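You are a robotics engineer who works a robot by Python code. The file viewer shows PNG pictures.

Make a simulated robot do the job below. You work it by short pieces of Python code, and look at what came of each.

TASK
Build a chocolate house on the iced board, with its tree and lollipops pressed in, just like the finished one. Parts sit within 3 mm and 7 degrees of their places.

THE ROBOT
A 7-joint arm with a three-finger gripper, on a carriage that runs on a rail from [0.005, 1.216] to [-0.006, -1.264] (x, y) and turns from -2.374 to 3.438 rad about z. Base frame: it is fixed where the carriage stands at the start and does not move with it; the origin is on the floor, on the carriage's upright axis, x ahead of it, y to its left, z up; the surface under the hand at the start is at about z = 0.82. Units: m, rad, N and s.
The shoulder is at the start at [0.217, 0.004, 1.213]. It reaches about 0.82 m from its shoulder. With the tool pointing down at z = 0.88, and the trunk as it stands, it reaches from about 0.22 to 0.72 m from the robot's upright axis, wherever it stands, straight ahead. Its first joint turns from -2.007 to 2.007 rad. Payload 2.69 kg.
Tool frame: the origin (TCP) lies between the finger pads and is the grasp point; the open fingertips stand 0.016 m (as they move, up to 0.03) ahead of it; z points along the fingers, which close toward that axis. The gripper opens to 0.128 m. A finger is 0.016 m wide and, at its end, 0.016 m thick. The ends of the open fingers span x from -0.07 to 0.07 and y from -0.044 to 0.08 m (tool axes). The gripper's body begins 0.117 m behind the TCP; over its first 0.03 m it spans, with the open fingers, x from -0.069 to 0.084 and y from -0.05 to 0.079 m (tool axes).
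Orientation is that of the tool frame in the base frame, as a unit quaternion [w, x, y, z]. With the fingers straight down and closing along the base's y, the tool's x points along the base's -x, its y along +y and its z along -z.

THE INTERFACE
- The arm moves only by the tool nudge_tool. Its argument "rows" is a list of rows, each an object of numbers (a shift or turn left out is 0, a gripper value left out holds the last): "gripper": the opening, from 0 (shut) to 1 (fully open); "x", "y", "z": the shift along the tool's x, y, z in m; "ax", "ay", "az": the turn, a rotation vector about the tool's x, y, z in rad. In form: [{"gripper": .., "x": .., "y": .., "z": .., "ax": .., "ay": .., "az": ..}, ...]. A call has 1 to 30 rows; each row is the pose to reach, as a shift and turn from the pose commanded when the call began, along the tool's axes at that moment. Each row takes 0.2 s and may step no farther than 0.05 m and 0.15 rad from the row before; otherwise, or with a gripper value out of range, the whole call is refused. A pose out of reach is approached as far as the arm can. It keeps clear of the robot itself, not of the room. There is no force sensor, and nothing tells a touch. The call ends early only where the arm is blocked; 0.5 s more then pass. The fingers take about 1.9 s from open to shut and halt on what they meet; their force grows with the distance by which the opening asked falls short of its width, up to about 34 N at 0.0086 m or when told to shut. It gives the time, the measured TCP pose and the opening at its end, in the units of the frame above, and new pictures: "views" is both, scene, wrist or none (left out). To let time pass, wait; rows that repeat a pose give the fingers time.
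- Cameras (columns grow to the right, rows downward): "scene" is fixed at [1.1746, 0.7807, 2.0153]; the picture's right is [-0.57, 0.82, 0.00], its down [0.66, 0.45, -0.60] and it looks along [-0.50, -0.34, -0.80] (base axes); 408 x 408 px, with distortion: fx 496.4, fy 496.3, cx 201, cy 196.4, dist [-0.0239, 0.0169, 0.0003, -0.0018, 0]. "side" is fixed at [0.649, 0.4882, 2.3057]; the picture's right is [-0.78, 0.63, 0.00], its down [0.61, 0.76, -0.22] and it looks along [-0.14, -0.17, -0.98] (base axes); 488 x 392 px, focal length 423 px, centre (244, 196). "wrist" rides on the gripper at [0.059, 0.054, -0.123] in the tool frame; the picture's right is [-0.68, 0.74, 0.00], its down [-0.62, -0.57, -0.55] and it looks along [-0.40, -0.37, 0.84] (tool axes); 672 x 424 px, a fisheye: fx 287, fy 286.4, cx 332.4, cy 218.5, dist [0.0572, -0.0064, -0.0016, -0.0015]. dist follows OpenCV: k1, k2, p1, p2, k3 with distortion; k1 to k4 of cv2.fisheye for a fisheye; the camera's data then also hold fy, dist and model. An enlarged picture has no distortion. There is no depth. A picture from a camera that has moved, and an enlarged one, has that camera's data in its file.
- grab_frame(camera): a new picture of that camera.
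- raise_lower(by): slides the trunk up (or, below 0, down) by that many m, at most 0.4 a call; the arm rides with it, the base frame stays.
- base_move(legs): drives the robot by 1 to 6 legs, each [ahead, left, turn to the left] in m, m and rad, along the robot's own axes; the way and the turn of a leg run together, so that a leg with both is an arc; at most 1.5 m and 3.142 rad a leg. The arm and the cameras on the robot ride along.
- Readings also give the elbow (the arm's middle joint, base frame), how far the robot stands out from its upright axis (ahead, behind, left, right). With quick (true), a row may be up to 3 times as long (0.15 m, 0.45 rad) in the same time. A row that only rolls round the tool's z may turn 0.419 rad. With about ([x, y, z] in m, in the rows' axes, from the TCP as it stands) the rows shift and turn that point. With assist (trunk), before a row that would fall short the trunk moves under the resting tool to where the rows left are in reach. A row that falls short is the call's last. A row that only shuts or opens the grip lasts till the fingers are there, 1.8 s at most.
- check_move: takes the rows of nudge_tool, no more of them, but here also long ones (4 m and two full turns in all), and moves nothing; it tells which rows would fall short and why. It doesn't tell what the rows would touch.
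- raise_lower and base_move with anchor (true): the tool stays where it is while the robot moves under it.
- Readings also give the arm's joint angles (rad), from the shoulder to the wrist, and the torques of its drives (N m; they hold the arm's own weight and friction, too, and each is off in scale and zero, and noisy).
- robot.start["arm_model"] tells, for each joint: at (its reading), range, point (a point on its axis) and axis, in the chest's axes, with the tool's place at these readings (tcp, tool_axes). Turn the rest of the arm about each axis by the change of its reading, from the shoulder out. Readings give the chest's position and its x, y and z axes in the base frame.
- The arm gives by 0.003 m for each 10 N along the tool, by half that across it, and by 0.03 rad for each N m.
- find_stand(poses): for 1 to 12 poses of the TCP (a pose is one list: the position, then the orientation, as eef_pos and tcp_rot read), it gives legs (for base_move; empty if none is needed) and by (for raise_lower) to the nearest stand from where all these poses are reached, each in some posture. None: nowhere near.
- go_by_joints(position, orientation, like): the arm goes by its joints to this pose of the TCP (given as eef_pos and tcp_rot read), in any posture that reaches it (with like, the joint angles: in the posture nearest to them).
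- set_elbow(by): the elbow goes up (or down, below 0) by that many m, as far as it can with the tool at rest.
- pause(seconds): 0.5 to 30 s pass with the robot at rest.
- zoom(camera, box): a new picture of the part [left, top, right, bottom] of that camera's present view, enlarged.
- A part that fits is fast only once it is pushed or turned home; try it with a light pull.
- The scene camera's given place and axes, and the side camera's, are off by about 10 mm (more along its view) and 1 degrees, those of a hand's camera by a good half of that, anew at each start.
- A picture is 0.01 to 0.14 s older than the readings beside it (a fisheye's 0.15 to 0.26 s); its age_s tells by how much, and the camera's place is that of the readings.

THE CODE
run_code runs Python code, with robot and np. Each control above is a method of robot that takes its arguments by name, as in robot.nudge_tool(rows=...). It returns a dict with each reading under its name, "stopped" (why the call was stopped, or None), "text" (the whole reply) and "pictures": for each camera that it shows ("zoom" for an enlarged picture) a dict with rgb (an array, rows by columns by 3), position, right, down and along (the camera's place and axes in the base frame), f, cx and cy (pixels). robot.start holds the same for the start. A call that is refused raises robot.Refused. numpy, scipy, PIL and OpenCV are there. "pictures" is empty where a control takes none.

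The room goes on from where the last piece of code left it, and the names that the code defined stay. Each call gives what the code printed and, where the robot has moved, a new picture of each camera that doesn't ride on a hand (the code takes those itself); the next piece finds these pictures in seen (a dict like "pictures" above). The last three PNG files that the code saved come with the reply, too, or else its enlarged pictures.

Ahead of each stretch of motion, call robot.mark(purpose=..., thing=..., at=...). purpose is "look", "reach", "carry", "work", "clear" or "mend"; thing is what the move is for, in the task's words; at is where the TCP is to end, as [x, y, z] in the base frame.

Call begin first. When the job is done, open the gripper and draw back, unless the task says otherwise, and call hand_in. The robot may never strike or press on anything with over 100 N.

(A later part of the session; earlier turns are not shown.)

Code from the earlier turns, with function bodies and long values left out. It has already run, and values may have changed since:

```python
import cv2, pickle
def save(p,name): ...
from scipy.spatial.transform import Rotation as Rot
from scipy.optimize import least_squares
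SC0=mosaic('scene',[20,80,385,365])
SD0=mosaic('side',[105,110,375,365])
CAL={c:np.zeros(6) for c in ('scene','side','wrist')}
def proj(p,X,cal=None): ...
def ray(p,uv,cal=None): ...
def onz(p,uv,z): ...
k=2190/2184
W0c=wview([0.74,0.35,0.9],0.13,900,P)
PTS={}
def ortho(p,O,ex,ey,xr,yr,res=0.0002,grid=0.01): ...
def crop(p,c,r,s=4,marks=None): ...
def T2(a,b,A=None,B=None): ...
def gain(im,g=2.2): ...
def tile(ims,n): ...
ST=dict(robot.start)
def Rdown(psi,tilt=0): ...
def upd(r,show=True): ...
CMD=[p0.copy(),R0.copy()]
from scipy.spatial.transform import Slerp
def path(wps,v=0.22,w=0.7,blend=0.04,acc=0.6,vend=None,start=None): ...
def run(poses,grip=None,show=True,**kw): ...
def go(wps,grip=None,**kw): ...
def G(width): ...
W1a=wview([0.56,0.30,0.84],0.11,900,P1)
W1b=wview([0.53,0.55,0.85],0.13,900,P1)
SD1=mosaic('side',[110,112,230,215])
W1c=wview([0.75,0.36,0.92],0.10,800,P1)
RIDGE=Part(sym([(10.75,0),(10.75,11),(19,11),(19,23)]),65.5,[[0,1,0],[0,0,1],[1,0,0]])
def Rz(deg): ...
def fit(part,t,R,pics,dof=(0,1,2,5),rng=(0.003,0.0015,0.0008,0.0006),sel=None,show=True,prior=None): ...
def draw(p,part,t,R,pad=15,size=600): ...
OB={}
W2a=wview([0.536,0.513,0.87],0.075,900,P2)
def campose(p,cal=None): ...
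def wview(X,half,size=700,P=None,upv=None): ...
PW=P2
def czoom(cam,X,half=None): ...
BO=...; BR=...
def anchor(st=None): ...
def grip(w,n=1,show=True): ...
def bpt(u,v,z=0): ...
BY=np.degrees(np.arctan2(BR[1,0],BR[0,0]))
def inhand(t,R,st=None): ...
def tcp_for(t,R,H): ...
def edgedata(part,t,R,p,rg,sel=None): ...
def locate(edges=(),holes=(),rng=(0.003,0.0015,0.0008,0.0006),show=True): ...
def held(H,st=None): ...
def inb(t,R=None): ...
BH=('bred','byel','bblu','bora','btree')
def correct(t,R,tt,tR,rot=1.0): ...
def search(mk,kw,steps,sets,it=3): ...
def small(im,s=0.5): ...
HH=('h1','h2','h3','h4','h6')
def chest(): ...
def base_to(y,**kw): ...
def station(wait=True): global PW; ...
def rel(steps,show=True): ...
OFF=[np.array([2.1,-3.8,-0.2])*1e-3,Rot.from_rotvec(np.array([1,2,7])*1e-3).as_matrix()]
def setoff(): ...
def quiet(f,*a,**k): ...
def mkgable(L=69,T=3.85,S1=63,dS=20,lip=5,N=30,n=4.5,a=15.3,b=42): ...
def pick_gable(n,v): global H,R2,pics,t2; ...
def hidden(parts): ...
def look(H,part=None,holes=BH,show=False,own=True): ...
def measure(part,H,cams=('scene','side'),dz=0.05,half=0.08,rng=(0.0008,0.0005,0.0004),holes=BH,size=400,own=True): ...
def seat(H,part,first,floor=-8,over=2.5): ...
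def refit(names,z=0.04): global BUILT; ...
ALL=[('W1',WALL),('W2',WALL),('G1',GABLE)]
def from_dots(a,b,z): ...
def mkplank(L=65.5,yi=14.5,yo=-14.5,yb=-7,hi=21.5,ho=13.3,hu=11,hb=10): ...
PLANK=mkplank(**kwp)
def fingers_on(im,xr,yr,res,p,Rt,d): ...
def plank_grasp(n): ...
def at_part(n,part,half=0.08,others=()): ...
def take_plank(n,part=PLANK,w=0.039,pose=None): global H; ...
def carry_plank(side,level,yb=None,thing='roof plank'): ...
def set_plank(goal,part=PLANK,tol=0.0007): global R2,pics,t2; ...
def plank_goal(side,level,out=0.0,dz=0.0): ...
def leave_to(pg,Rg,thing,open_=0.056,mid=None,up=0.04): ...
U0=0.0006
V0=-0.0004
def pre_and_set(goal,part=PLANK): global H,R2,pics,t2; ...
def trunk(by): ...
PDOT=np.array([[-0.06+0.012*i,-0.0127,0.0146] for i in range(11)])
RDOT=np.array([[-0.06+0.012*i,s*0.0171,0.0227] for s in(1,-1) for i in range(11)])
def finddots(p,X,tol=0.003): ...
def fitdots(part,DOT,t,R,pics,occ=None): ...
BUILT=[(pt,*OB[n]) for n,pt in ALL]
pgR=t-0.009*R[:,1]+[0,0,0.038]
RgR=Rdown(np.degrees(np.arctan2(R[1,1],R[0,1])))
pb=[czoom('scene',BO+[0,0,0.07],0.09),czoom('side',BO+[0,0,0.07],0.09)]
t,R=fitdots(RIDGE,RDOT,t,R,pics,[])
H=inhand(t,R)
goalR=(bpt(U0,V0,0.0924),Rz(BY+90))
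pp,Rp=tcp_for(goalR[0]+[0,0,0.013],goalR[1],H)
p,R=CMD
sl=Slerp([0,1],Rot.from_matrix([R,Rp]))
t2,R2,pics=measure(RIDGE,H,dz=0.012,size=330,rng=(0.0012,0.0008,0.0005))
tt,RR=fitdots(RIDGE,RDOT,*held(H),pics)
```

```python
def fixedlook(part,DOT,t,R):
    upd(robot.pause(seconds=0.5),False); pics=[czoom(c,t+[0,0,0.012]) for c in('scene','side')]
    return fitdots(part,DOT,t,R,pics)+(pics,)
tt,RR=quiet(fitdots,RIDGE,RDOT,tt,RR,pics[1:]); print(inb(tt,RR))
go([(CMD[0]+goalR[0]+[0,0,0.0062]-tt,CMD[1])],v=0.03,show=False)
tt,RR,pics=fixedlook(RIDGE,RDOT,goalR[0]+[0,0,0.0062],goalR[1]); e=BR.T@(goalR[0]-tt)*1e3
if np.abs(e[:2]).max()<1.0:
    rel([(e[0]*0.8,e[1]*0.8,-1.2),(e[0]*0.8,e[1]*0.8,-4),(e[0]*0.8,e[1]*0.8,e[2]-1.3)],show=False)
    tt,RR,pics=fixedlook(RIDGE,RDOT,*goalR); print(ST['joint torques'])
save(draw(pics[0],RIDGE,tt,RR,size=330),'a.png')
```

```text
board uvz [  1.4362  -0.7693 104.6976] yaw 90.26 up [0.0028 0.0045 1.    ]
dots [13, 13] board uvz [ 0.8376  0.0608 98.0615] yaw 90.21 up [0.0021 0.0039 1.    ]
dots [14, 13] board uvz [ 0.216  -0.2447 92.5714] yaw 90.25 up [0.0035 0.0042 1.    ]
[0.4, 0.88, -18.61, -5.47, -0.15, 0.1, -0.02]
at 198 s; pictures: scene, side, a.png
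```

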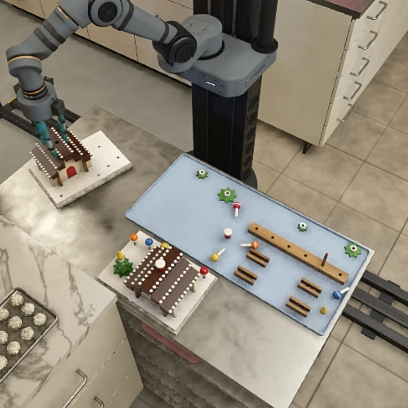

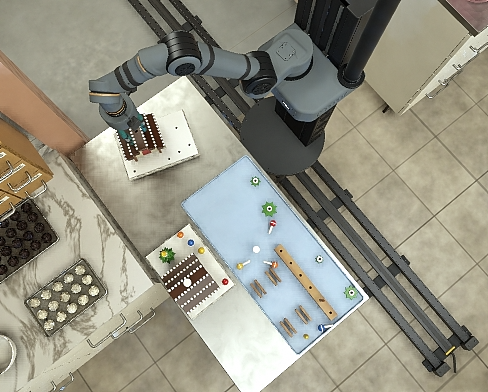

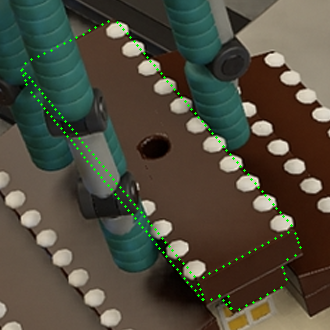

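```python
OB['RR']=(tt,RR); ALL.append(('RR',RIDGE)); BUILT=[(pt,*OB[n]) for n,pt in ALL]
class Lathe:
    def __init__(s,prof,circ=(),sph=None,extra=()):
        s.P=np.array(prof,float)*1e-3; s.circ=[s.P[i] for i in circ]+[np.array(e)*1e-3 for e in extra]; s.sph=None if sph is None else np.array(sph)*1e-3
    def inside(s,X):
        r=np.hypot(X[...,0],X[...,1]); z=X[...,2]; ins=(r<np.interp(z,s.P[:,1]+np.arange(len(s.P))*1e-9,s.P[:,0],left=0,right=0)-1.5e-4)&(z>s.P[0,1]+1e-4)&(z<s.P[-1,1]-1e-4)
        if s.sph is not None: ins|=np.hypot(r,z-s.sph[1])<s.sph[0]-1.5e-4
        return ins
    def visible(s,c):
        S=[];T=[]; rc=np.hypot(c[0],c[1]); pc=np.arctan2(c[1],c[0])
        for r,z in s.circ:
            a=np.linspace(0,2*np.pi,max(8,int(2*np.pi*r/0.0015)),endpoint=False); S+=list(np.stack([r*np.cos(a),r*np.sin(a),z+0*a],1)); T+=list(np.stack([-np.sin(a),np.cos(a),0*a],1))
        for a,b in zip(s.P[:-1],s.P[1:]):
            L=np.linalg.norm(b-a); d=(b-a)/L; nr,nz=d[1],-d[0]
            if L<0.002 or abs(nr)<0.2: continue
            for t in np.linspace(0.0006/L,1-0.0006/L,max(2,int(L/0.001))):
                r,z=a+(b-a)*t; k_=(nr*r+nz*(z-c[2]))/(nr*rc)
                if abs(k_)<1:
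                    for f in(pc+np.arccos(k_),pc-np.arccos(k_)): S.append([r*np.cos(f),r*np.sin(f),z]); T.append([d[0]*np.cos(f),d[0]*np.sin(f),d[1]])
        if s.sph is not None:
            r,z=s.sph; o=np.array([0,0,z]); w=c-o; D=np.linalg.norm(w); w/=D; e1=np.cross(w,[0.3,0.5,0.8]); e1/=np.linalg.norm(e1); e2=np.cross(w,e1)
            for a in np.linspace(0,2*np.pi,50,endpoint=False): S.append(o+w*r*r/D+r*np.sqrt(1-(r/D)**2)*(np.cos(a)*e1+np.sin(a)*e2)); T.append(-np.sin(a)*e1+np.cos(a)*e2)
        s.S=np.array(S); s.T=np.array(T); d=c-s.S; d/=np.linalg.norm(d,axis=1)[:,None]
        return ~s.inside(s.S[:,None]+d[:,None]*np.arange(0.0003,0.08,0.0007)[:,None]).any(1)
def draw(p,part,t,R,pad=15,size=600):
    Rc,c=campose(p); v=part.visible(R.T@(c-t)); U=proj(p,part.S@R.T+t); lo=U.min(0)-pad; hi=U.max(0)+pad; s=size/(hi-lo).max(); lo=(lo+hi)/2-size/2/s
    im=cv2.warpAffine(p['rgb'],np.array([[s,0,-s*lo[0]],[0,s,-s*lo[1]]]),(size,size),flags=cv2.INTER_CUBIC)
    for u in (U[v]-lo)*s: cv2.circle(im,(int(round(u[0])),int(round(u[1]))),1,(0,255,0),-1)
    return im
def Rax(z):
    z=np.array(z,float)/np.linalg.norm(z); x=np.cross([0.1,1,0.05] if abs(z[1])<0.8 else [1,0.1,0.05],z); x/=np.linalg.norm(x); return np.array([x,np.cross(z,x),z]).T
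ZT=0.8248
def mkchim(rb=9.5,rc=12,zb=11,zc=32,zt=37): return Lathe([(2.2,0),(3.8,3),(3.8,zb),(rb,zb),(rb,zc),(rc-0.6,zc),(rc,zc+1),(rc,zt-1),(rc-0.8,zt)],circ=(3,5,7))
CHIM=mkchim(); X=T2((1247.5,908),(907.3,836))[0]; print(X); OB['ch']=(np.r_[X[:2],ZT],np.eye(3))
cp=[czoom('scene',X),czoom('side',X),W1a,W1b]
OB['ch']=fit(CHIM,*OB['ch'],cp,dof=(0,1,2),rng=(0.0015,0.001,0.0006))
Xm=T2((838*k,1096*k),(493,1035))[0]; print('model chimney top',Xm,(Xm-BO)[2])
save(tile([draw(p,CHIM,*OB['ch'],size=280) for p in cp],4),'a.png')
```

```text
[0.5261 0.4083 0.8618]
fit t [0.5258 0.4082 0.8246] yaw 0.00 up [0. 0. 1.] med 0.17 n [109, 50, 56, 51]
model chimney top [0.7641 0.3629 0.9851] 0.1408553182062101
at 198 s; pictures: a.png
```

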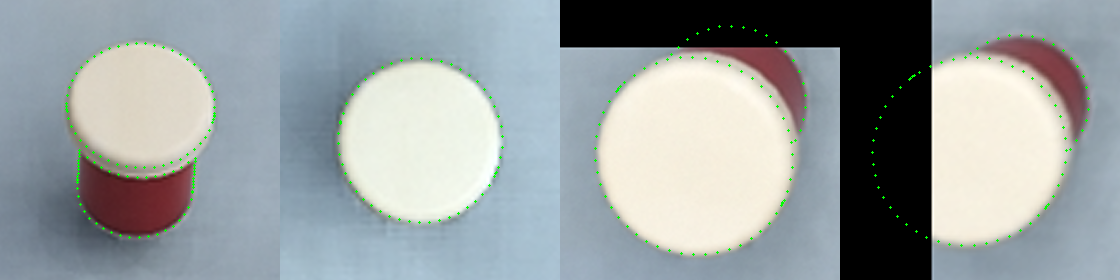

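```python
t,R=OB['ch']; pg=np.r_[t[:2],0.879]; Rg=Rdown(163)
robot.mark(purpose='clear',thing='ridge plank',at=[0.611,-0.15,1.02])
run([(CMD[0]+[0,0,0.001],CMD[1],G(0.068))],show=False); run([(CMD[0],CMD[1],G(0.068))]*2,show=False)
robot.mark(purpose='reach',thing='chimney',at=[float(a) for a in pg])
P_=path([(np.r_[CMD[0][:2],1.025],CMD[1]),([0.57,0.05,1.01],Rg),(pg+[0,0,0.06],Rg),(pg+[0,0,0.022],Rg)],blend=0.025)
P_[4]=P_[4]+(G(0.036),); run(P_)
station(); Wa=wview(t+[0,0,0.025],0.03,500); locate([(CHIM,t,R,Wa)],HH); save(draw(Wa,CHIM,t,R,size=250),'a.png')
pb=[czoom('scene',BO+[0,0,0.09]),czoom('side',BO+[0,0,0.09])]; OB['RR']=fitdots(RIDGE,RDOT,*OB['RR'],pb,[])
```

```text
t=203.5 p [0.5259 0.4076 0.8991] psi 163.33 z [-0.0032 -0.0024 -1.    ] open 0.0354 stop None 
   q [-0.845, 0.154, 0.925, 1.22, -0.321, 1.173, -0.918] tq [-0.23, 1.68, -20.6, -5.25, -0.07, -0.07, 0.12]
locate d [-0.5428 -0.3972 -0.7101  2.4629  2.141  -1.4613] med 0.05 n [71] 4 
   true [0.5259 0.4064 0.8997] psi 163.18 true-cmd [ 0.0911 -1.7949 -1.3117] [2.8162 3.8309 3.1703]
dots [22, 20] board uvz [ 0.3136 -0.323  92.415 ] yaw 90.15 up [0.0011 0.0036 1.    ]
at 204 s; pictures: scene, side, a.png
```

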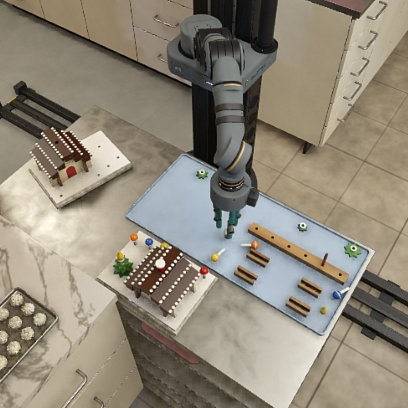

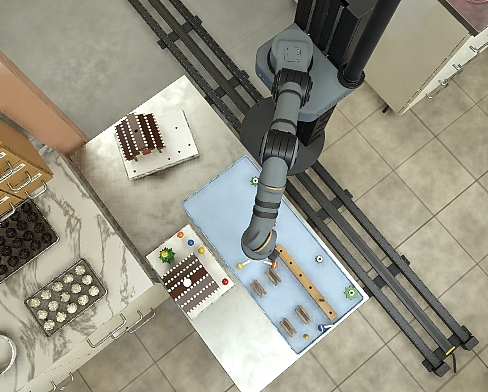

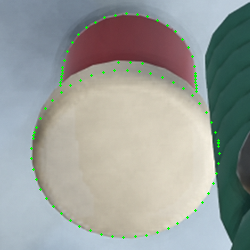

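```python
anchor(); go([(pg+[0,0,0.012],Rg),(pg,Rg)],v=0.06,blend=0.005,show=False)
station(); Wa=wview(t+[0,0,0.025],0.03,500); p_,R_=quiet(locate,[(CHIM,t,R,Wa)],HH); e=pg-p_; print(e*1e3)
if np.linalg.norm(e[:2])>0.0012: run([(CMD[0]+e*[1,1,0],CMD[1])],show=False)
grip(0.018)
station(); quiet(locate,[],HH); pics=[wview(t+[0,0,0.025],0.03,500),czoom('scene',t)]
t2,R2=fit(CHIM,t,R,pics,dof=range(5),rng=(0.0015,0.001,0.0006)); H=inhand(t2,R2); print(H[0],H[1][:,2])
save(tile([draw(p,CHIM,t2,R2,size=250) for p in pics],2),'a.png')
```

```text
[ 0.5205 -1.37   -0.7321]
t=206.6 p [0.526  0.4083 0.8807] psi 162.75 z [ 0.0036 -0.0048 -1.    ] open 0.0228 stop None 
   q [-0.852, 0.155, 0.965, 1.223, -0.312, 1.117, -0.881] tq [0.36, 0.94, -20.88, -5.07, -0.14, -0.02, 0.06]
fit t [0.5259 0.4091 0.8254] yaw 0.00 up [-0.001  -0.022   0.9998] med 0.08 n [41, 46]
[-0.0006  0.0008  0.0548] [ 0.0252 -0.0107 -0.9996]
at 210 s; pictures: scene, side, a.png
```

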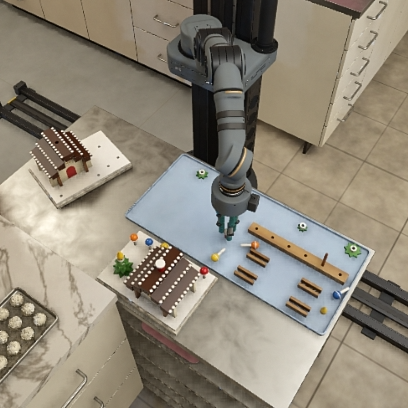

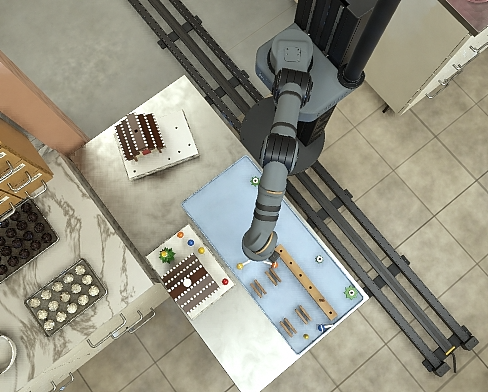

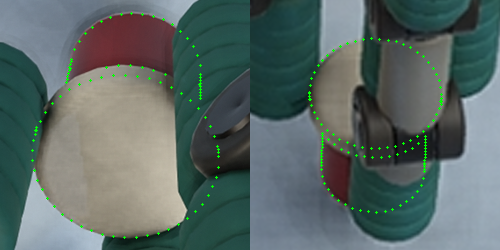

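```python
anchor()
def upright(H,psi):
    """tool orientation, about Rdown(psi), that holds the part's axis upright"""
    Rt=Rdown(psi); a=Rt@H[1][:,2]; w=np.cross(a,[0,0,1]); return Rot.from_rotvec(w/max(np.linalg.norm(w),1e-9)*np.arccos(np.clip(a[2],-1,1))).as_matrix()@Rt
HOLE_R=OB['RR'][0]+OB['RR'][1]@[0,0,0.023]
Rp=upright(H,118); pp=HOLE_R+[0,0,0.005]-Rp@H[0]
robot.mark(purpose='carry',thing='chimney',at=[float(a) for a in pp-[0,0,0.017]])
go([(CMD[0]+[0,0,0.06],CMD[1]),([0.56,0.15,1.03],Rdown(135)),(pp+[0,0,0.025],Rp),(pp,Rp)],blend=0.02,show=False)
def roof_fix(show=True):
    station(); Wr=wview(HOLE_R,0.07,800); st=PW['st']; t,R=OB['RR']; dd=finddots(Wr,RDOT@R.T+t,0.005); X=RDOT@R.T+t
    L=[(X[i],u,mpp) for i,u,mpp in dd]
    for n in('P3','P4'):
        X=PDOT@OB[n][1].T+OB[n][0]; L+=[(X[i],u,mpp) for i,u,mpp in finddots(Wr,X,0.004)]
    def res(x):
        cal=dict(CAL); cal[id(st)]=x; return np.concatenate([(proj(Wr,X,cal)-u)*mpp*1e3 for X,u,mpp in L]+[x*np.array([200,200,200,100,100,100])])
    s=least_squares(res,st['d'],loss='cauchy',f_scale=0.3,x_scale=0.001); st['d']=s.x; print('roof fix',len(L),s.x*1e3,np.median(abs(s.fun)).round(2))
def see_round(part,H,dz,half=0.03,cams=('scene','side'),dof=range(5),rng=(0.0012,0.0008,0.0005),ref=None,size=280):
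    t,R=held(H); pics=[wview(t+R[:,2]*dz,half,500)]+[czoom(c,t+R[:,2]*dz) for c in cams]; hd=hidden(BUILT)
    t2,R2=quiet(fit,part,t,R,pics,dof=dof,rng=rng,sel=lambda S,p:hd(S@R.T+t,p))
    print('pred',BR.T@(t-ref)*1e3,BR.T@R[:,2],'\nseen',BR.T@(t2-ref)*1e3,BR.T@R2[:,2]); save(tile([draw(p,part,t2,R2,size=size,pad=25) for p in pics],3),'a.png'); return t2,R2,pics
roof_fix(); t2,R2,pics=see_round(CHIM,H,0.02,ref=HOLE_R)
```

```text
roof fix 26 [ 0.8863 -0.8335 -0.7767 -3.6876  1.1072  1.6307] 0.16
pred [1.6115 0.8463 2.224 ] [-0.002   0.0051  1.    ] 
seen [0.6286 0.6475 2.707 ] [0.0188 0.0219 0.9996]
at 214 s; pictures: scene, side, a.png
```

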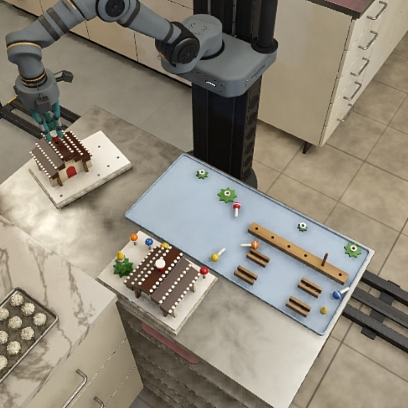

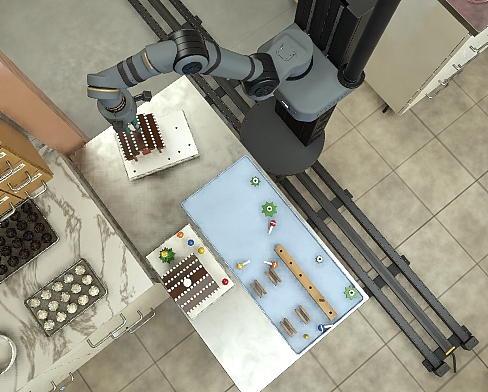

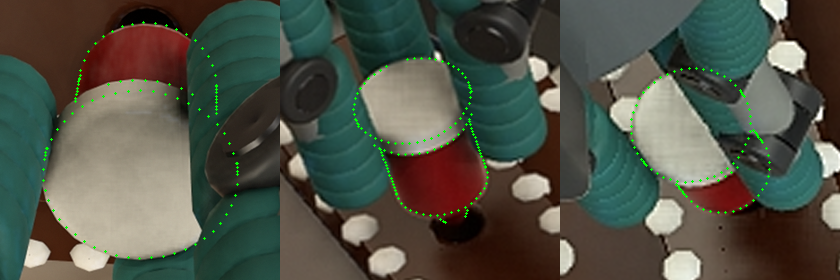

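```python
def rot_to(a,b=np.array([0,0,1.]),f=1.0):
    w=np.cross(a,b); n=np.linalg.norm(w); return Rot.from_rotvec(w/max(n,1e-9)*np.arctan2(n,a@b)*f).as_matrix()
H=inhand(t2,R2); tm=t2+BR@[0.0003,0.0001,0]; dR=rot_to(R2[:,2],f=0.7)
run([correct(tm,R2,HOLE_R+[0,0,z],dR@R2) for z in (0.0015,-0.002,-0.006)],show=False)
roof_fix(); t2,R2,pics=see_round(CHIM,H,0.02,ref=HOLE_R,size=200); print(ST['joint torques'])
if (t2-HOLE_R)[2]<-0.0045:
    d=(t2-HOLE_R)[2]*1e3; rel([(0,0,-3),(0,0,-11.7-d),(0,0,-14-d)],show=False)
    roof_fix(); t2,R2,pics=see_round(CHIM,H,0.02,ref=HOLE_R,size=250); print(ST['joint torques'],'top',(t2-BO)[2]+0.037)
```

```text
roof fix 25 [-0.1883 -0.7907 -1.567  -1.4834  0.7295  1.2025] 0.14
pred [-0.7807 -0.6463 -5.3525] [0.0093 0.0074 0.9999] 
seen [-0.6874 -0.7178 -5.6426] [0.0092 0.0018 1.    ]
[0.47, 1.04, -17.72, -5.71, -0.17, -0.01, 0.02]
roof fix 27 [-0.5952 -0.1664  0.2025 -9.5964  1.3958  0.4851] 0.25
pred [-0.6091 -0.3289 -9.7865] [0.0063 0.0155 0.9999] 
seen [  0.1259  -0.5645 -10.3891] [-0.0065  0.0085  0.9999]
[0.63, 1.31, -14.93, -4.48, -0.23, -0.07, 0.01] top 0.14202572465808513
at 217 s; pictures: scene, side, a.png
```

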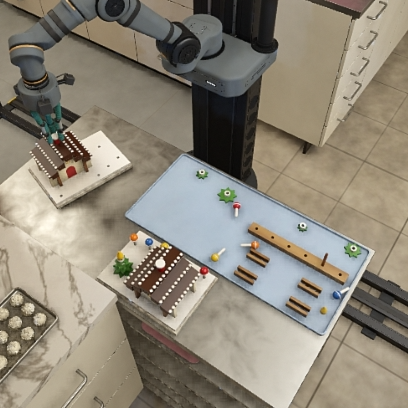

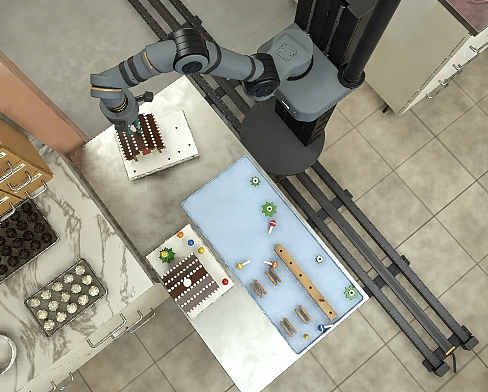

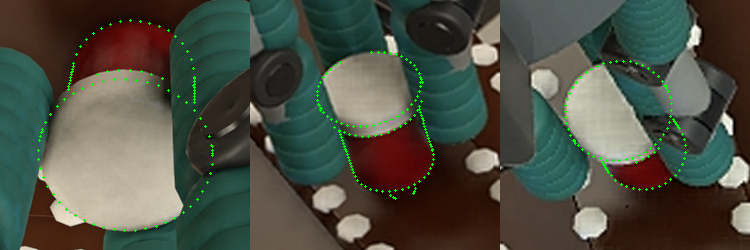

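```python
mc=(PTS['m3_10']+PTS['m4_0'])/2; MR=quiet(fitdots,RIDGE,RDOT,mc-[0,0,0.0226],Rz(0),[SC0,SD0],[]); print(MR[0],Rot.from_matrix(MR[1]).as_rotvec())
mh=MR[0]+[0,0,0.023]; mt=fit(CHIM,mh-[0,0,0.011],np.eye(3),[SC0,SD0,W1c],dof=(0,1,2),rng=(0.001,0.0006)); print('model',(mt[0]-mh)*1e3)
a=fit(CHIM,t2,np.eye(3),pics[1:],dof=(0,1,2),rng=(0.001,0.0006)); rr=quiet(fitdots,RIDGE,RDOT,*OB['RR'],pics[1:],[]); print('ours',(a[0]-rr[0]-[0,0,0.023])*1e3,inb(*rr))
save(tile([draw(SC0,CHIM,*mt,size=350),draw(pics[1],CHIM,*a,size=350)],2),'a.png')
```

```text
[0.7641 0.3632 0.937 ] [-0.0055  0.0051 -0.0043]
fit t [0.7643 0.3633 0.9492] yaw 0.00 up [0. 0. 1.] med 0.10 n [101, 58, 113]
model [  0.1393   0.1345 -10.7339]
fit t [ 0.6022 -0.1473  0.9488] yaw 0.00 up [0. 0. 1.] med 0.13 n [43, 47]
ours [  0.1223  -0.0644 -10.6401] board uvz [ 0.2791 -0.9637 92.1783] yaw 90.06 up [0.0023 0.0009 1.    ]
at 217 s; pictures: a.png
```

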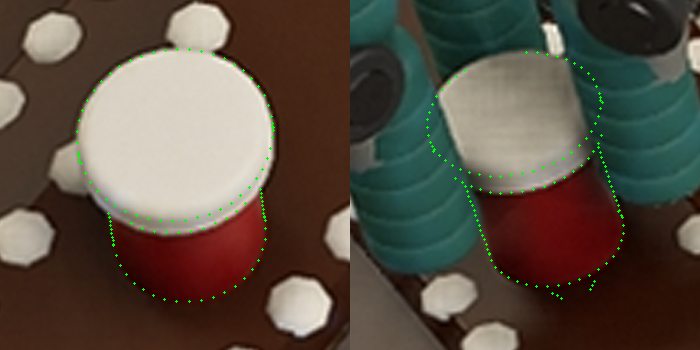

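```python
def mktrunk(r=3.9,L=72): return Lathe([(2.0,0),(r,3.5),(r,L-3.5),(2.0,L)],circ=(3,))
TRUNK=mktrunk(); X=T2((1843.3,1044),(1312.5,1143))[0]; print(X)
tp=[czoom('scene',X),czoom('side',X)]
def abovez(z): return lambda S,p:S[:,2]>z
OB['tr']=fit(TRUNK,X-[0,0,0.072],np.eye(3),tp,dof=(0,1,2),rng=(0.001,0.0006),sel=abovez(0.018))
t,R=OB['tr']; pg=t+[0,0,0.072-0.022+0.029]; Rg=Rdown(118)
robot.mark(purpose='clear',thing='chimney',at=[0.602,-0.147,1.04])
run([(CMD[0]+[0,0,0.0025],CMD[1],G(0.034))],show=False); run([(CMD[0],CMD[1],G(0.034))]*2,show=False)
robot.mark(purpose='reach',thing='trunk of the tree',at=[float(a) for a in pg])
dy=0.32-ST['chest position'][1]
P_=path([(CMD[0]+[0,0,0.045],CMD[1]),([0.53,0.10,1.03],Rg),(pg+[0,-dy,0.04],Rg)],blend=0.025); P_[4]=P_[4]+(G(0.022),); run(P_,show=False)
base_to(0.32)
station(); Wa=wview(t+[0,0,0.045],0.04,500); locate([(TRUNK,t,R,Wa,lambda X,p:X[:,2]>0.845)],HH)
pb=[czoom('scene',BO+[0,0,0.11]),czoom('side',BO+[0,0,0.11])]; OB['RR']=fitdots(RIDGE,RDOT,*OB['RR'],pb,[]); a=fit(CHIM,OB['RR'][0]+[0,0,0.0123],np.eye(3),pb,dof=range(5),rng=(0.001,0.0006)); print(a[0]-OB['RR'][0])
save(tile([draw(p,TRUNK,t,R,size=250) for p in tp+[Wa]]+[cv2.resize(pb[0]['rgb'],(250,250))],4),'a.png')
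```

```text
[0.4621 0.673  0.9017]
fit t [0.4611 0.6727 0.83  ] yaw 0.00 up [0. 0. 1.] med 0.07 n [116, 8]
base [0.0014 0.3175 1.1326] -0.0122 tcp [0.4629 0.6685 0.9496] None
locate d [-0.8521 -0.4738 -0.5869 -0.0038 -0.3784 -0.0212] med 0.03 n [97] 5 
   true [0.4624 0.6685 0.9492] psi 118.04 true-cmd [-1.2219 -0.7124  0.247 ] [ 2.6745 -0.5072  2.6997]
dots [19, 19] board uvz [ 0.1163 -0.8728 92.459 ] yaw 90.05 up [0.0012 0.0033 1.    ]
fit t [ 0.6021 -0.1469  0.9493] yaw 0.00 up [-0.0003  0.0091  1.    ] med 0.13 n [122, 97]
[0.0002 0.0001 0.0127]
at 225 s; pictures: scene, side, a.png
```

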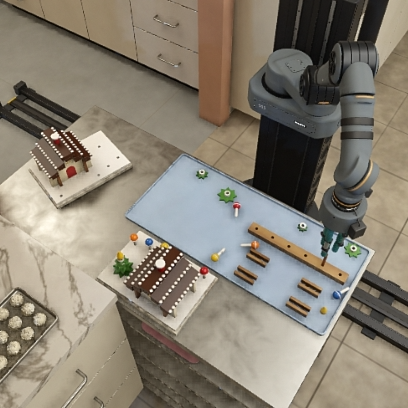

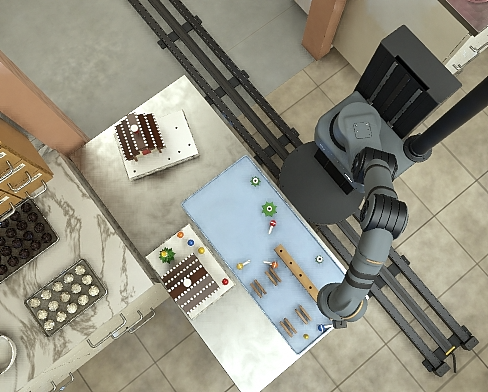

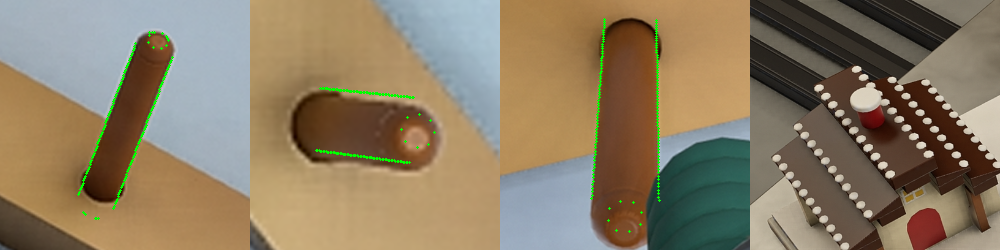

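```python
print((PTS['h4']+PTS['h6'])/2)
t=X-[0,0,0.072]; R=np.eye(3); OB['tr']=(t,R); pg=t+[0,0,0.079]
locate([],HH); a=fit(TRUNK,t,R,[Wa,tp[0]],dof=(0,1,2),rng=(0.0006,0.0005),sel=abovez(0.018))
anchor(); go([(pg+[0,0,0.028],Rg),(pg,Rg)],v=0.07,blend=0.005,show=False)
station(); p_,R_=quiet(locate,[],HH); e=pg-p_; print(e*1e3)
if np.linalg.norm(e[:2])>0.0012: run([(CMD[0]+e*[1,1,0],CMD[1])],show=False)
grip(0.0)
station(); quiet(locate,[],HH); pics=[wview(t+[0,0,0.04],0.04,500),czoom('scene',t+[0,0,0.04])]
t2,R2=fit(TRUNK,t,R,pics,dof=(0,1,3,4),rng=(0.001,0.0006),sel=abovez(0.016)); H=inhand(t2,R2); print(H[0],H[1][:,2])
save(tile([draw(p,TRUNK,t2,R2,size=250) for p in pics],2),'a.png')
```

```text
[0.4621 0.6728 0.843 ]
locate d [-0.8422 -0.0113 -0.2032 -0.7001  0.2794 -0.6329] med 0.01 n [] 5 
   true [0.4624 0.6689 0.9496] psi 118.01 true-cmd [-1.212  -0.2499  0.6307] [1.9791 0.1507 2.0872]
fit t [0.462  0.6728 0.8313] yaw 0.00 up [0. 0. 1.] med 0.04 n [93, 116]
[0.3497 0.828  0.9165]
t=227.9 p [0.4628 0.6729 0.9078] psi 117.91 z [ 0.  0. -1.] open 0.0076 stop None 
   q [-1.079, 0.475, 0.675, 1.719, -0.229, 0.871, -0.124] tq [0.49, 0.85, -17.45, -4.74, -0.16, -0.1, 0.05]
fit t [0.4617 0.6729 0.8297] yaw 0.00 up [ 0.007  -0.0126  0.9999] med 0.05 n [38, 30]
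[-0.0002  0.0005  0.0781] [-0.0004 -0.013  -0.9999]
at 229 s; pictures: scene, side, a.png
```

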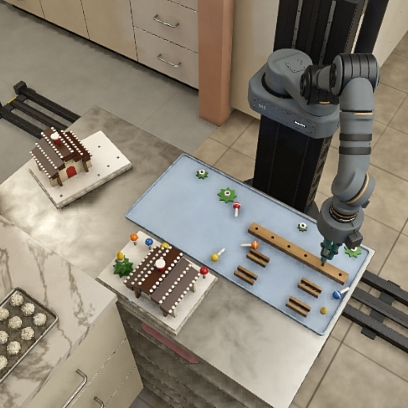

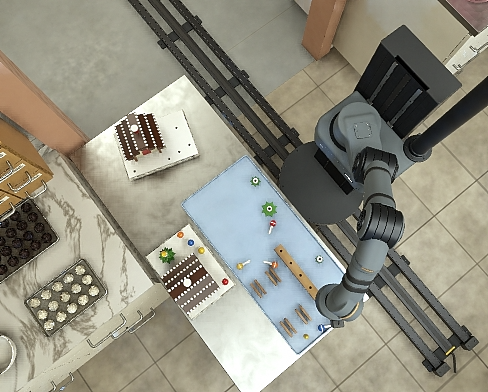

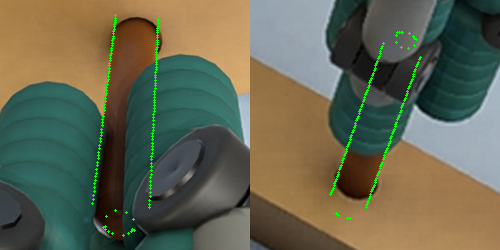

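```python
anchor(); TH=np.r_[PTS['btree'][:2],BO[2]]
Rp=Rdown(118); pp=TH+[0,0,0.012]-Rp@np.array([0,0,H[0][2]])
robot.mark(purpose='carry',thing='trunk of the tree',at=[float(a) for a in pp-[0,0,0.02]])
go([(CMD[0]+[0,0,0.06],CMD[1]),(pp+[0,0.02,0.035],Rp),(pp+[0,0,0.012],Rp),(pp,Rp)],blend=0.02,show=False)
def board_fix(show=False):
    station(); Wb=wview(BO+[0,0,0.05],0.11,900)
    ed=[(pt,t,R,Wb,hidden([o for o in BUILT if o[1] is not t])) for pt,t,R in BUILT[:4]]
    p,R=quiet(locate,ed,BH) if not show else locate(ed,BH)
    return p,R
board_fix(True); t,R=held(H); pics=[wview(t+[0,0,0.02],0.04,600),czoom('scene',t+[0,0,0.02]),czoom('side',t+[0,0,0.02])]
save(tile([draw(p,TRUNK,t,R,size=380,pad=30) for p in pics],3),'a.png'); print(BR.T@(t-TH)*1e3)
```

```text
locate d [-0.8095 -1.4547 -0.2992  5.016   1.3119 -0.0864] med 0.09 n [14, 6, 45] 4 
   true [ 0.4745 -0.1217  0.936 ] psi 118.08 true-cmd [-1.6365 -2.2727  1.6894] [7.6022 0.106  1.3006]
[-1.2417 -1.5843 13.6958]
at 234 s; pictures: scene, side, a.png
```

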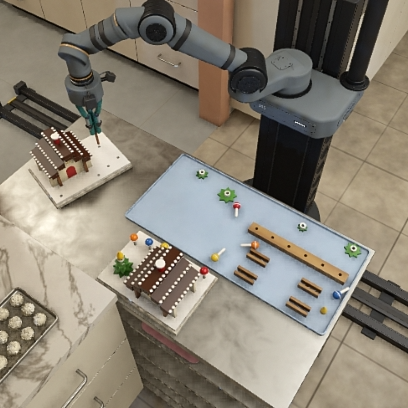

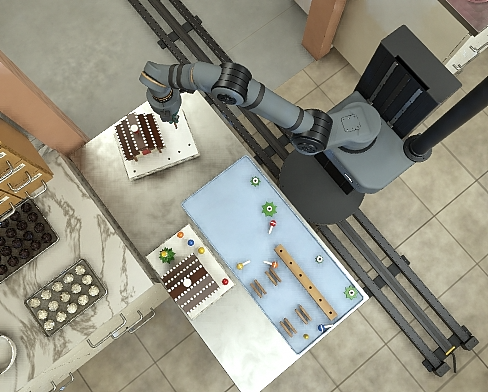

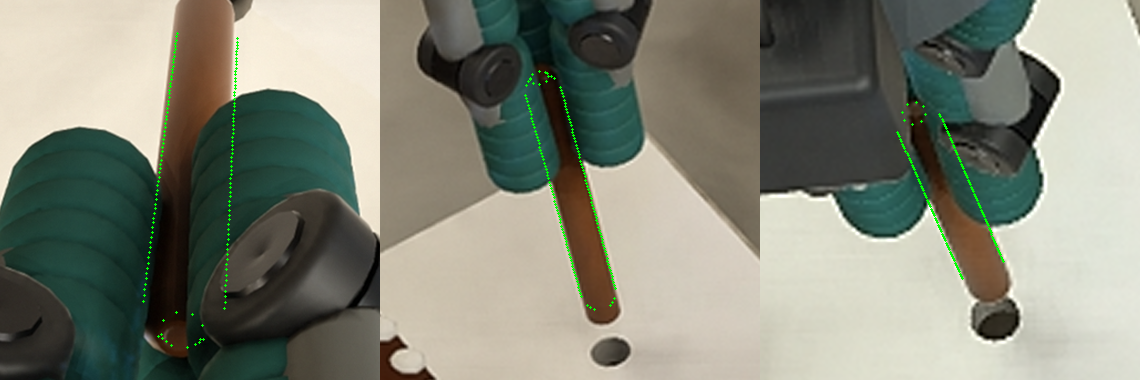

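```python
def mktrunk(r=4.0,L=76,c=1.0,ct=2.0): return Lathe([(r-c,72-L),(r,72-L+c),(r,68.5),(ct,72)],circ=(1,))
best=[]
for L in (72,73,74,75,76,77,78):
    pt=mktrunk(L=L); a,b=quiet(fit,pt,t,R,pics,dof=(0,1,3,4),rng=(0.001,0.0006,0.0005)); e=[]
    for p in pics:
        _,X_,M,N,mpp,w=edgedata(pt,a,b,p,0.0012); m=((X_-a)@b)[:,2]<(72-L+1.2)*1e-3; e.append((((proj(p,X_)-M)*N).sum(1)*mpp*1e3)[m])
    print(L,[np.round(np.median(abs(x)),2) for x in e],BR.T@(a-TH)*1e3,BR.T@b[:,2])
ims=[crop(p,proj(p,TH+[0,0,0.008]),r_,s_) for p,r_,s_ in ((pics[0],90,2),(pics[1],30,6),(pics[2],30,6))]; save(tile(ims,3),'a.png')
```

```text
72 [np.float64(0.58), np.float64(0.23), np.float64(0.47)] [-1.345  -2.1331 13.6958] [ 0.0016 -0.0087  1.    ]
73 [np.float64(0.61), np.float64(0.21), np.float64(0.31)] [-1.3731 -2.1316 13.6958] [ 0.002  -0.0087  1.    ]
74 [np.float64(0.43), np.float64(0.32), np.float64(0.16)] [-1.2964 -2.1295 13.6958] [-0.0025 -0.0086  1.    ]
75 [np.float64(0.21), np.float64(0.23), np.float64(0.0)] [-1.378  -2.1258 13.6958] [ 0.0025 -0.0089  1.    ]
76 [np.float64(0.11), np.float64(0.23), np.float64(0.31)] [-1.2116 -2.1616 13.6958] [-0.008  -0.0076  0.9999]
77 [np.float64(0.08), np.float64(0.79), np.float64(0.47)] [-1.1226 -2.1536 13.6958] [-0.0114 -0.0078  0.9999]
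78 [np.float64(0.37), np.float64(1.2), np.float64(0.62)] [-1.1796 -2.142  13.6958] [-0.0075 -0.0084  0.9999]
at 234 s; pictures: a.png
```

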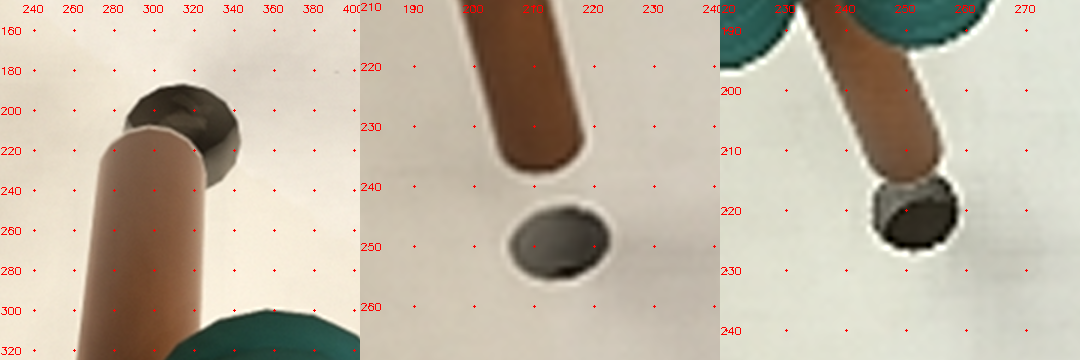

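```python
TRUNK=Lathe([(2.0,0),(4,3),(4,73.5),(2,77)],circ=(1,))
t2,R2=quiet(fit,TRUNK,t-R[:,2]*0.005,R,pics,dof=(0,1,3,4),rng=(0.001,0.0006,0.0005)); H=inhand(t2,R2); print(BR.T@(t2-TH)*1e3,BR.T@R2[:,2],H[0],H[1][:,2])
LOLLY=Lathe([(1.8,0),(3.8,3.2),(3.8,30)],circ=(),sph=(11,40),extra=[(12,39.2),(12,40.8)])
ML={}
for n,(a,b) in {'Mo':((683.5,944),(452,749)),'Mb':((774,971),(516,795.5)),'Mr':((1105.5,1144),(720.5,1030.5))}.items():
    X=T2(a,b)[0]; ML[n]=quiet(fit,LOLLY,X-[0,0,0.04],np.eye(3),[SC0,SD0]+([W0c] if n=='Mr' else []),dof=(0,1,2),rng=(0.0012,0.0008,0.0005),sel=abovez(0.01)); print(n,ML[n][0],'ball over board',(ML[n][0]-BO)[2]*1e3+40)
X=T2((592.5,1030.3),(345,859.5))[0]; print('model tree tip',X,(X-BO)[2]*1e3,'tray top tip',T2((1832.3,1366.3),(1211,1362))[0])
dR=rot_to(R2[:,2],f=0.8); go([correct(t2,R2,TH+[0,0,0.002],dR@R2)],v=0.03,show=False)
board_fix(); t2,R2,pics=see_round(TRUNK,H,0.015,half=0.035,dof=(0,1,3,4),ref=TH,size=250)
```

```text
[-1.3986 -2.0647  8.6968] [ 0.002  -0.0092  1.    ] [0.0002 0.0002 0.0831] [ 0.0017 -0.0011 -1.    ]
Mo [0.6972 0.2118 0.838 ] ball over board 33.82822009645633
Mb [0.6856 0.2554 0.839 ] ball over board 34.78049313112782
Mr [0.6744 0.4287 0.8396] ball over board 35.36984659589023
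model tree tip [0.7758 0.2348 0.933 ] 88.74961574898765 tray top tip [0.5744 0.7333 0.8501]
pred [-0.0523  0.2676  2.435 ] [0.0009 0.0043 1.    ] 
seen [0.0329 0.289  2.435 ] [0.0044 0.0031 1.    ]
at 235 s; pictures: scene, side, a.png
```

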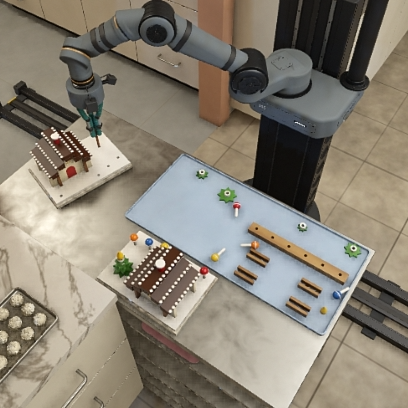

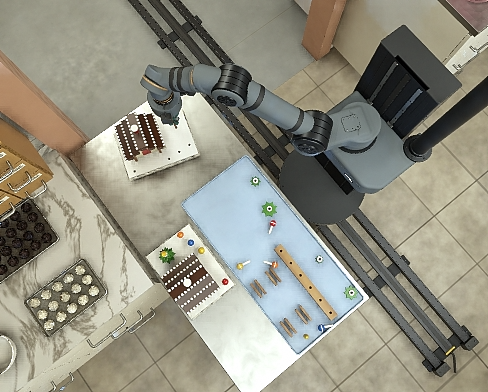

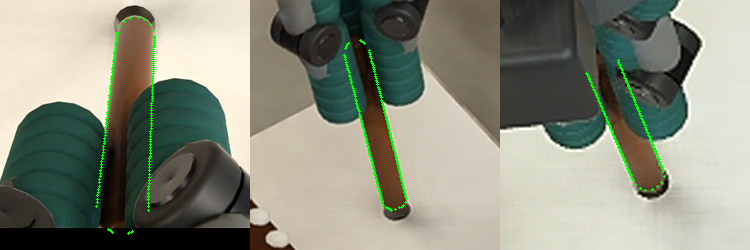

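```python
robot.mark(purpose='work',thing='trunk, pressed into the board',at=[float(a) for a in TH+[0,0,0.075]])
setoff(); tq0=np.array(ST['joint torques'])
def state(H,ref):
    p,R=board_fix(); t,Rr=held(H); print('tip',np.round(BR.T@(t-ref)*1e3,2),'axis',np.round(BR.T@Rr[:,2],3),'give',np.round((p-CMD[0]-OFF[0])*1e3,2),'dtq',np.round(np.array(ST['joint torques'])-tq0,1),ST['opening']); return t,Rr
rel([(0,-0.2,-2),(0,-0.25,-5),(0,-0.25,-8),(0,-0.25,-11.5)],show=False); t2,R2=state(H,TH)
small(czoom('scene',TH+[0,0,0.02])['rgb'],0.6)
```

```text
tip [-0.38 -0.25 -7.26] axis [0.002 0.004 1.   ] give [-0.27 -0.2   1.81] dtq [-0.1 -0.3  1.4  0.1  0.1 -0.3 -0. ] 0.0062
at 237 s; pictures: scene, side, a.png
```

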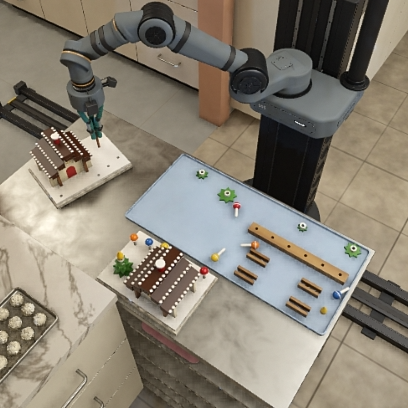

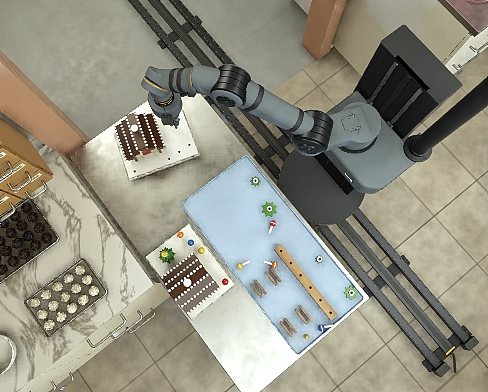

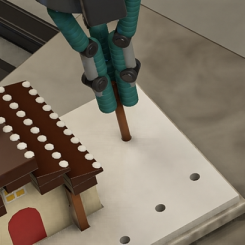

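```python
rel([(0,0,-2),(0,0,-4),(0,0,-5.5)],show=False); t2,R2=state(H,TH)
c=czoom('scene',TH+[0,0,0.02]); save(draw(c,TRUNK,t2,R2,size=300),'a.png')
```

```text
tip [-0.34 -0.36 -7.28] axis [-0.001  0.005  1.   ] give [-0.51 -0.18  7.29] dtq [-0.  -0.   7.2  2.3  0.1 -1.  -0. ] 0.0062
at 238 s; pictures: scene, side, a.png
```

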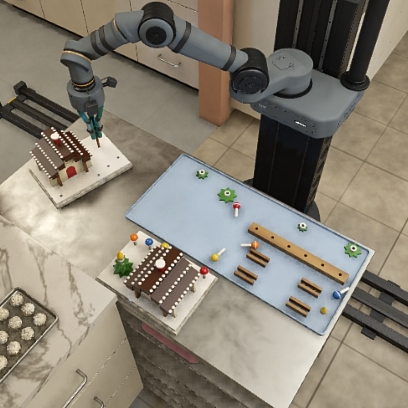

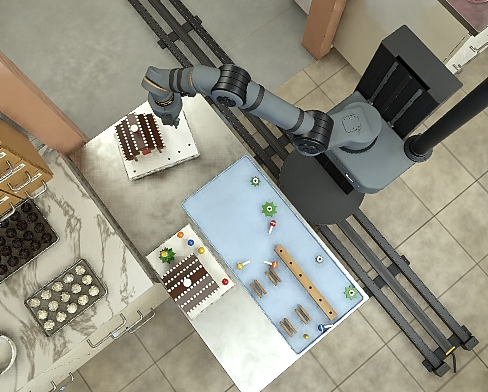

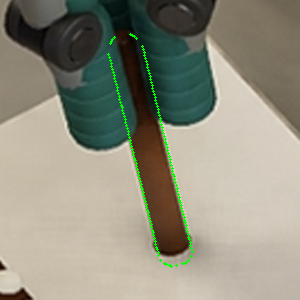

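```python
rel([(0,0,4),(0,0,7.3),(0,0,9.5)],show=False); t2,R2=state(H,TH)
c=czoom('scene',TH+[0,0,0.02]); save(draw(c,TRUNK,t2,R2,size=200),'a.png')
```

```text
tip [ 0.6  -0.23 -5.06] axis [0.003 0.006 1.   ] give [ 0.79 -0.37  0.01] dtq [-0.8  0.  -1.1 -0.1  0.4 -0.2 -0. ] 0.0062
at 239 s; pictures: scene, side, a.png
```

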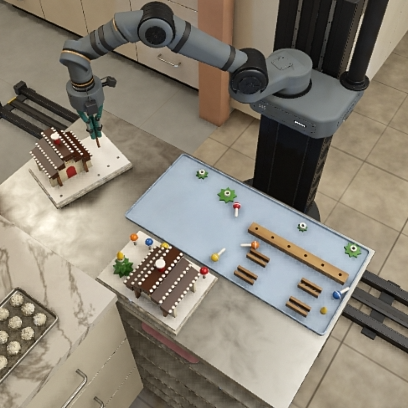

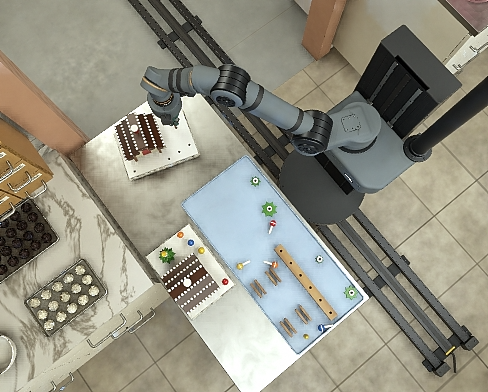

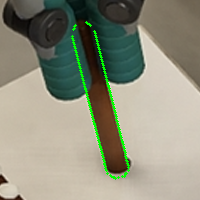

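```python
ims=[]
for n in('bora','bblu'):
    w=wview(PTS[n],0.009,330); c=campose(w)[1]; d=PTS[n]-c; print(n,'view off vertical',np.degrees(np.arctan2(np.hypot(*d[:2]),-d[2])))
    im=gain(w['rgb'],1.5).copy()
    for z,col in((0,(0,255,0)),(-0.008,(255,0,0))):
        a=np.linspace(0,2*np.pi,24); 
        for u in proj(w,PTS[n]+np.stack([0.0045*np.cos(a),0.0045*np.sin(a),z+0*a],1)): cv2.circle(im,(int(u[0]),int(u[1])),1,col,-1)
    ims.append(im)
w=pics[0]; 
ims.append(gain(crop(SD1,proj(SD1,PTS['btree']),14,12),1.5)); ims.append(gain(crop(SD1,proj(SD1,PTS['bora']),14,12),1.5))
ims.append(crop(W1a,(765,770),55,3)); ims.append(crop(SC0,proj(SC0,ML['Mo'][0]+[0,0,0.015]),42,4))
save(tile(ims,3),'a.png')
```

```text
bora view off vertical 24.90567822014434
bblu view off vertical 33.131187541811286
at 239 s; pictures: a.png
```

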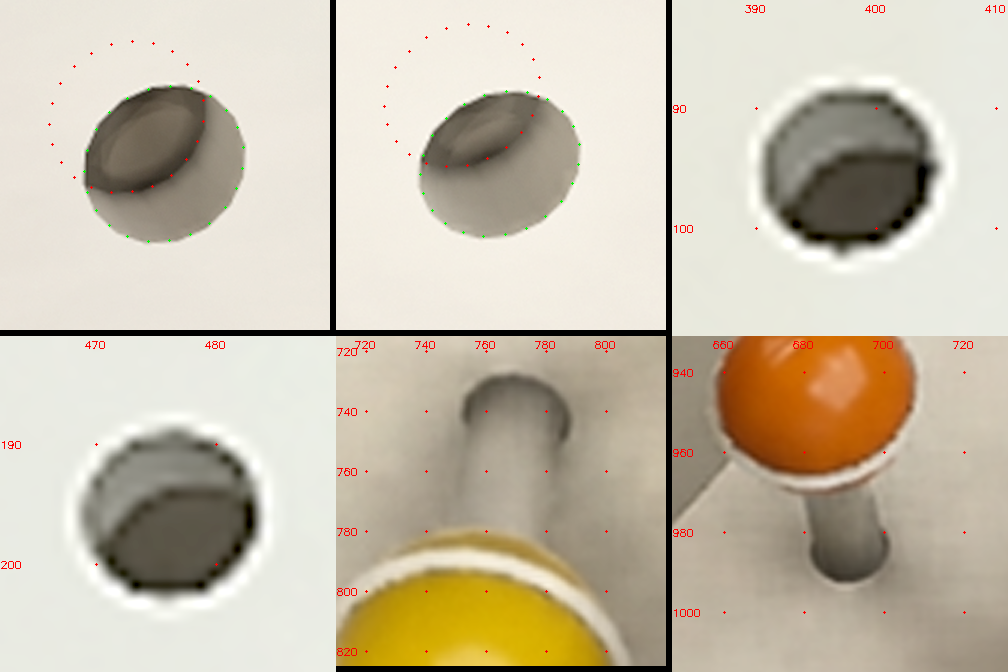

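```python
def onaxis(p,uv,xy):
    t,d=ray(p,uv); s=((np.array(xy)-t[:2])@d[:2])/(d[:2]@d[:2]); return (t+s*d)[2]
print('model board top at orange',(onaxis(SC0,(690.6,984.2),ML['Mo'][0][:2])-BO[2])*1e3)
mtree=X[:2].copy()
def star_tips(p,z,cen,pts): 
    Y=onz(p,np.array(pts,float),z); d=Y[:,:2]-cen; return np.round(np.linalg.norm(d,axis=1)*1e3,1),np.round(np.degrees(np.arctan2(d[:,1],d[:,0]))%45,1)
for n,(a,b) in {'t1':((679,1093.3),(425,858.7)),'t1b':((600.3,1184),(345,918.3)),'t2':((620,1157),(361,914.3)),'t3':((597.5,1132.5),(344,899.5)),'t4':((610,1105.5),(355.5,893.5))}.items():
    Y,e=T2(a,b); d=Y[:2]-mtree; print(n,round((Y-BO)[2]*1e3,1),round(np.linalg.norm(d)*1e3,1),round(np.degrees(np.arctan2(d[1],d[0])),1),round(e*1e3,2))
for n in('s1','s2','s3','s4'): print(n,PTS[n],round((PTS[n][2]-ZT)*1e3,1))
Y=T2((1236,735.5),(964,641))[0]; print('tray star tip',(Y[2]-ZT)*1e3)
ex=np.cross([0,0,1],np.r_[mtree,0]-campose(W1c)[1]); ex/=np.linalg.norm(ex); ex2=np.cross([0,0,1],np.r_[mtree,0]-campose(SC0)[1]); ex2/=np.linalg.norm(ex2)
save(tile([ortho(W1c,np.r_[mtree,BO[2]],ex,[0,0,1],(-0.035,0.035),(-0.01,0.1),0.0002),ortho(SC0,np.r_[mtree,BO[2]],ex2,[0,0,1],(-0.035,0.035),(-0.01,0.1),0.0002)],2),'a.png')
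```

```text
model board top at orange -0.2830401332429844
t1 6.7 30.7 155.9 0.28
t1b 5.6 29.5 23.5 0.36
t2 21.8 24.9 46.3 0.05
t3 35.2 19.9 23.7 0.35
t4 50.4 15.3 48.8 0.14
s1 [0.3739 0.2151 0.8409] 16.1
s2 [0.3988 0.3246 0.8395] 14.7
s3 [0.3746 0.568  0.8401] 15.3
s4 [0.3645 0.7199 0.8416] 16.8
tray star tip 7.0360639526638735
at 239 s; pictures: a.png
```

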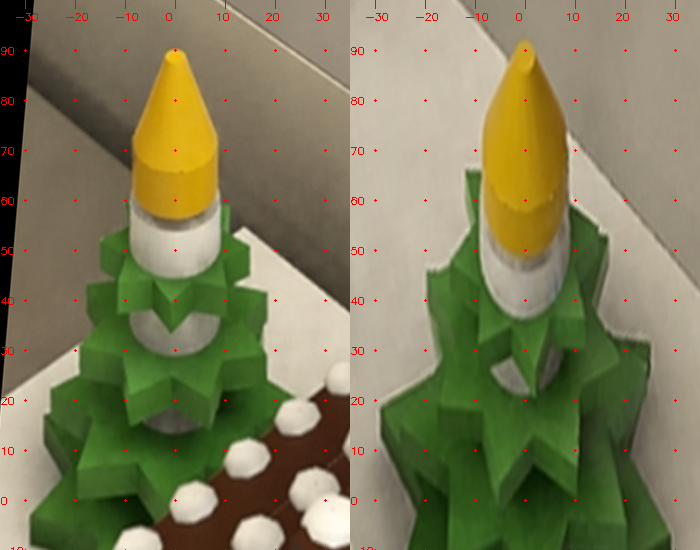

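```python
def mklolly(L=40,r=3.8,rb=11,rr=12,w=0.8,tr=1.8,tl=3.2): return Lathe([(tr,-L),(r,-L+tl),(r,-10)],circ=(0,),sph=(rb,0),extra=[(rr,-w),(rr,w)])  # origin at the ball's centre
LL={}
for n,(a,b) in dict(r=((1328.3,755),(1030,688)),y=((1146.3,1045.5),(796.7,914.3)),o=((1406.3,962),(1023.7,902.3)),b=((1902,1285.5),(1296.5,1302.3))).items():
    az=np.radians(dict(r=29.3,y=168.7,o=-52,b=150.8)[n]); LL[n]=(T2(a,b)[0],Rax([-np.cos(az),-np.sin(az),0]))
LP=dict(r=[SC0,SD0],y=[SC0,SD0,W1a],o=[SD0,W1b,W2a],b=[SC0,SD0])
for n in LL: LL[n]=quiet(fit,mklolly(),*LL[n],LP[n],dof=range(6),rng=(0.0015,0.001,0.0006))
kwl=search(mklolly,dict(L=40,r=3.8,rb=11,rr=12,w=0.8,tr=1.8,tl=3.2),dict(L=0.4,r=0.1,rb=0.1,rr=0.2,tr=0.3,tl=0.4),[(*LL[n],LP[n]) for n in 'yr'],1)
LOLLY=mklolly(**kwl)
for n in LL:
    LL[n]=quiet(fit,LOLLY,*LL[n],LP[n],dof=range(6),rng=(0.001,0.0006)); s=-LL[n][1][:,2]; print(n,LL[n][0],'az %.1f el %.1f'%(np.degrees(np.arctan2(s[1],s[0])),np.degrees(np.arcsin(s[2]))))
for n in ML:
    a=quiet(fit,LOLLY,ML[n][0]+[0,0,0.04],np.eye(3),[SC0,SD0]+([W0c] if n=='Mr' else []),dof=(0,1,2),rng=(0.0012,0.0008,0.0005),sel=abovez(-0.03)); print(n,(a[0]-BO)[2]*1e3); ML[n+'c'[:0]]=(a[0]-[0,0,0.04],a[1])
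save(tile([draw(W1a,LOLLY,*LL['y'],size=330),draw(W1b,LOLLY,*LL['o'],size=330),draw(W0c,LOLLY,*a,size=330)],3),'a.png')
```

```text
{'L': 39.6, 'r': 3.8, 'rb': 10.9, 'rr': 12, 'w': 0.8, 'tr': 1.8, 'tl': 3.2} 1.7745832595070805
r [0.4141 0.3844 0.8366] az 29.7 el -2.3
y [0.6011 0.4024 0.8361] az 169.8 el 0.2
o [0.4954 0.4779 0.8361] az -52.7 el 2.0
b [0.516  0.7409 0.8366] az 150.9 el 0.4
Mo 33.31033951677953
Mb 33.5891684209253
Mr 35.086300593802356
at 239 s; pictures: a.png
```

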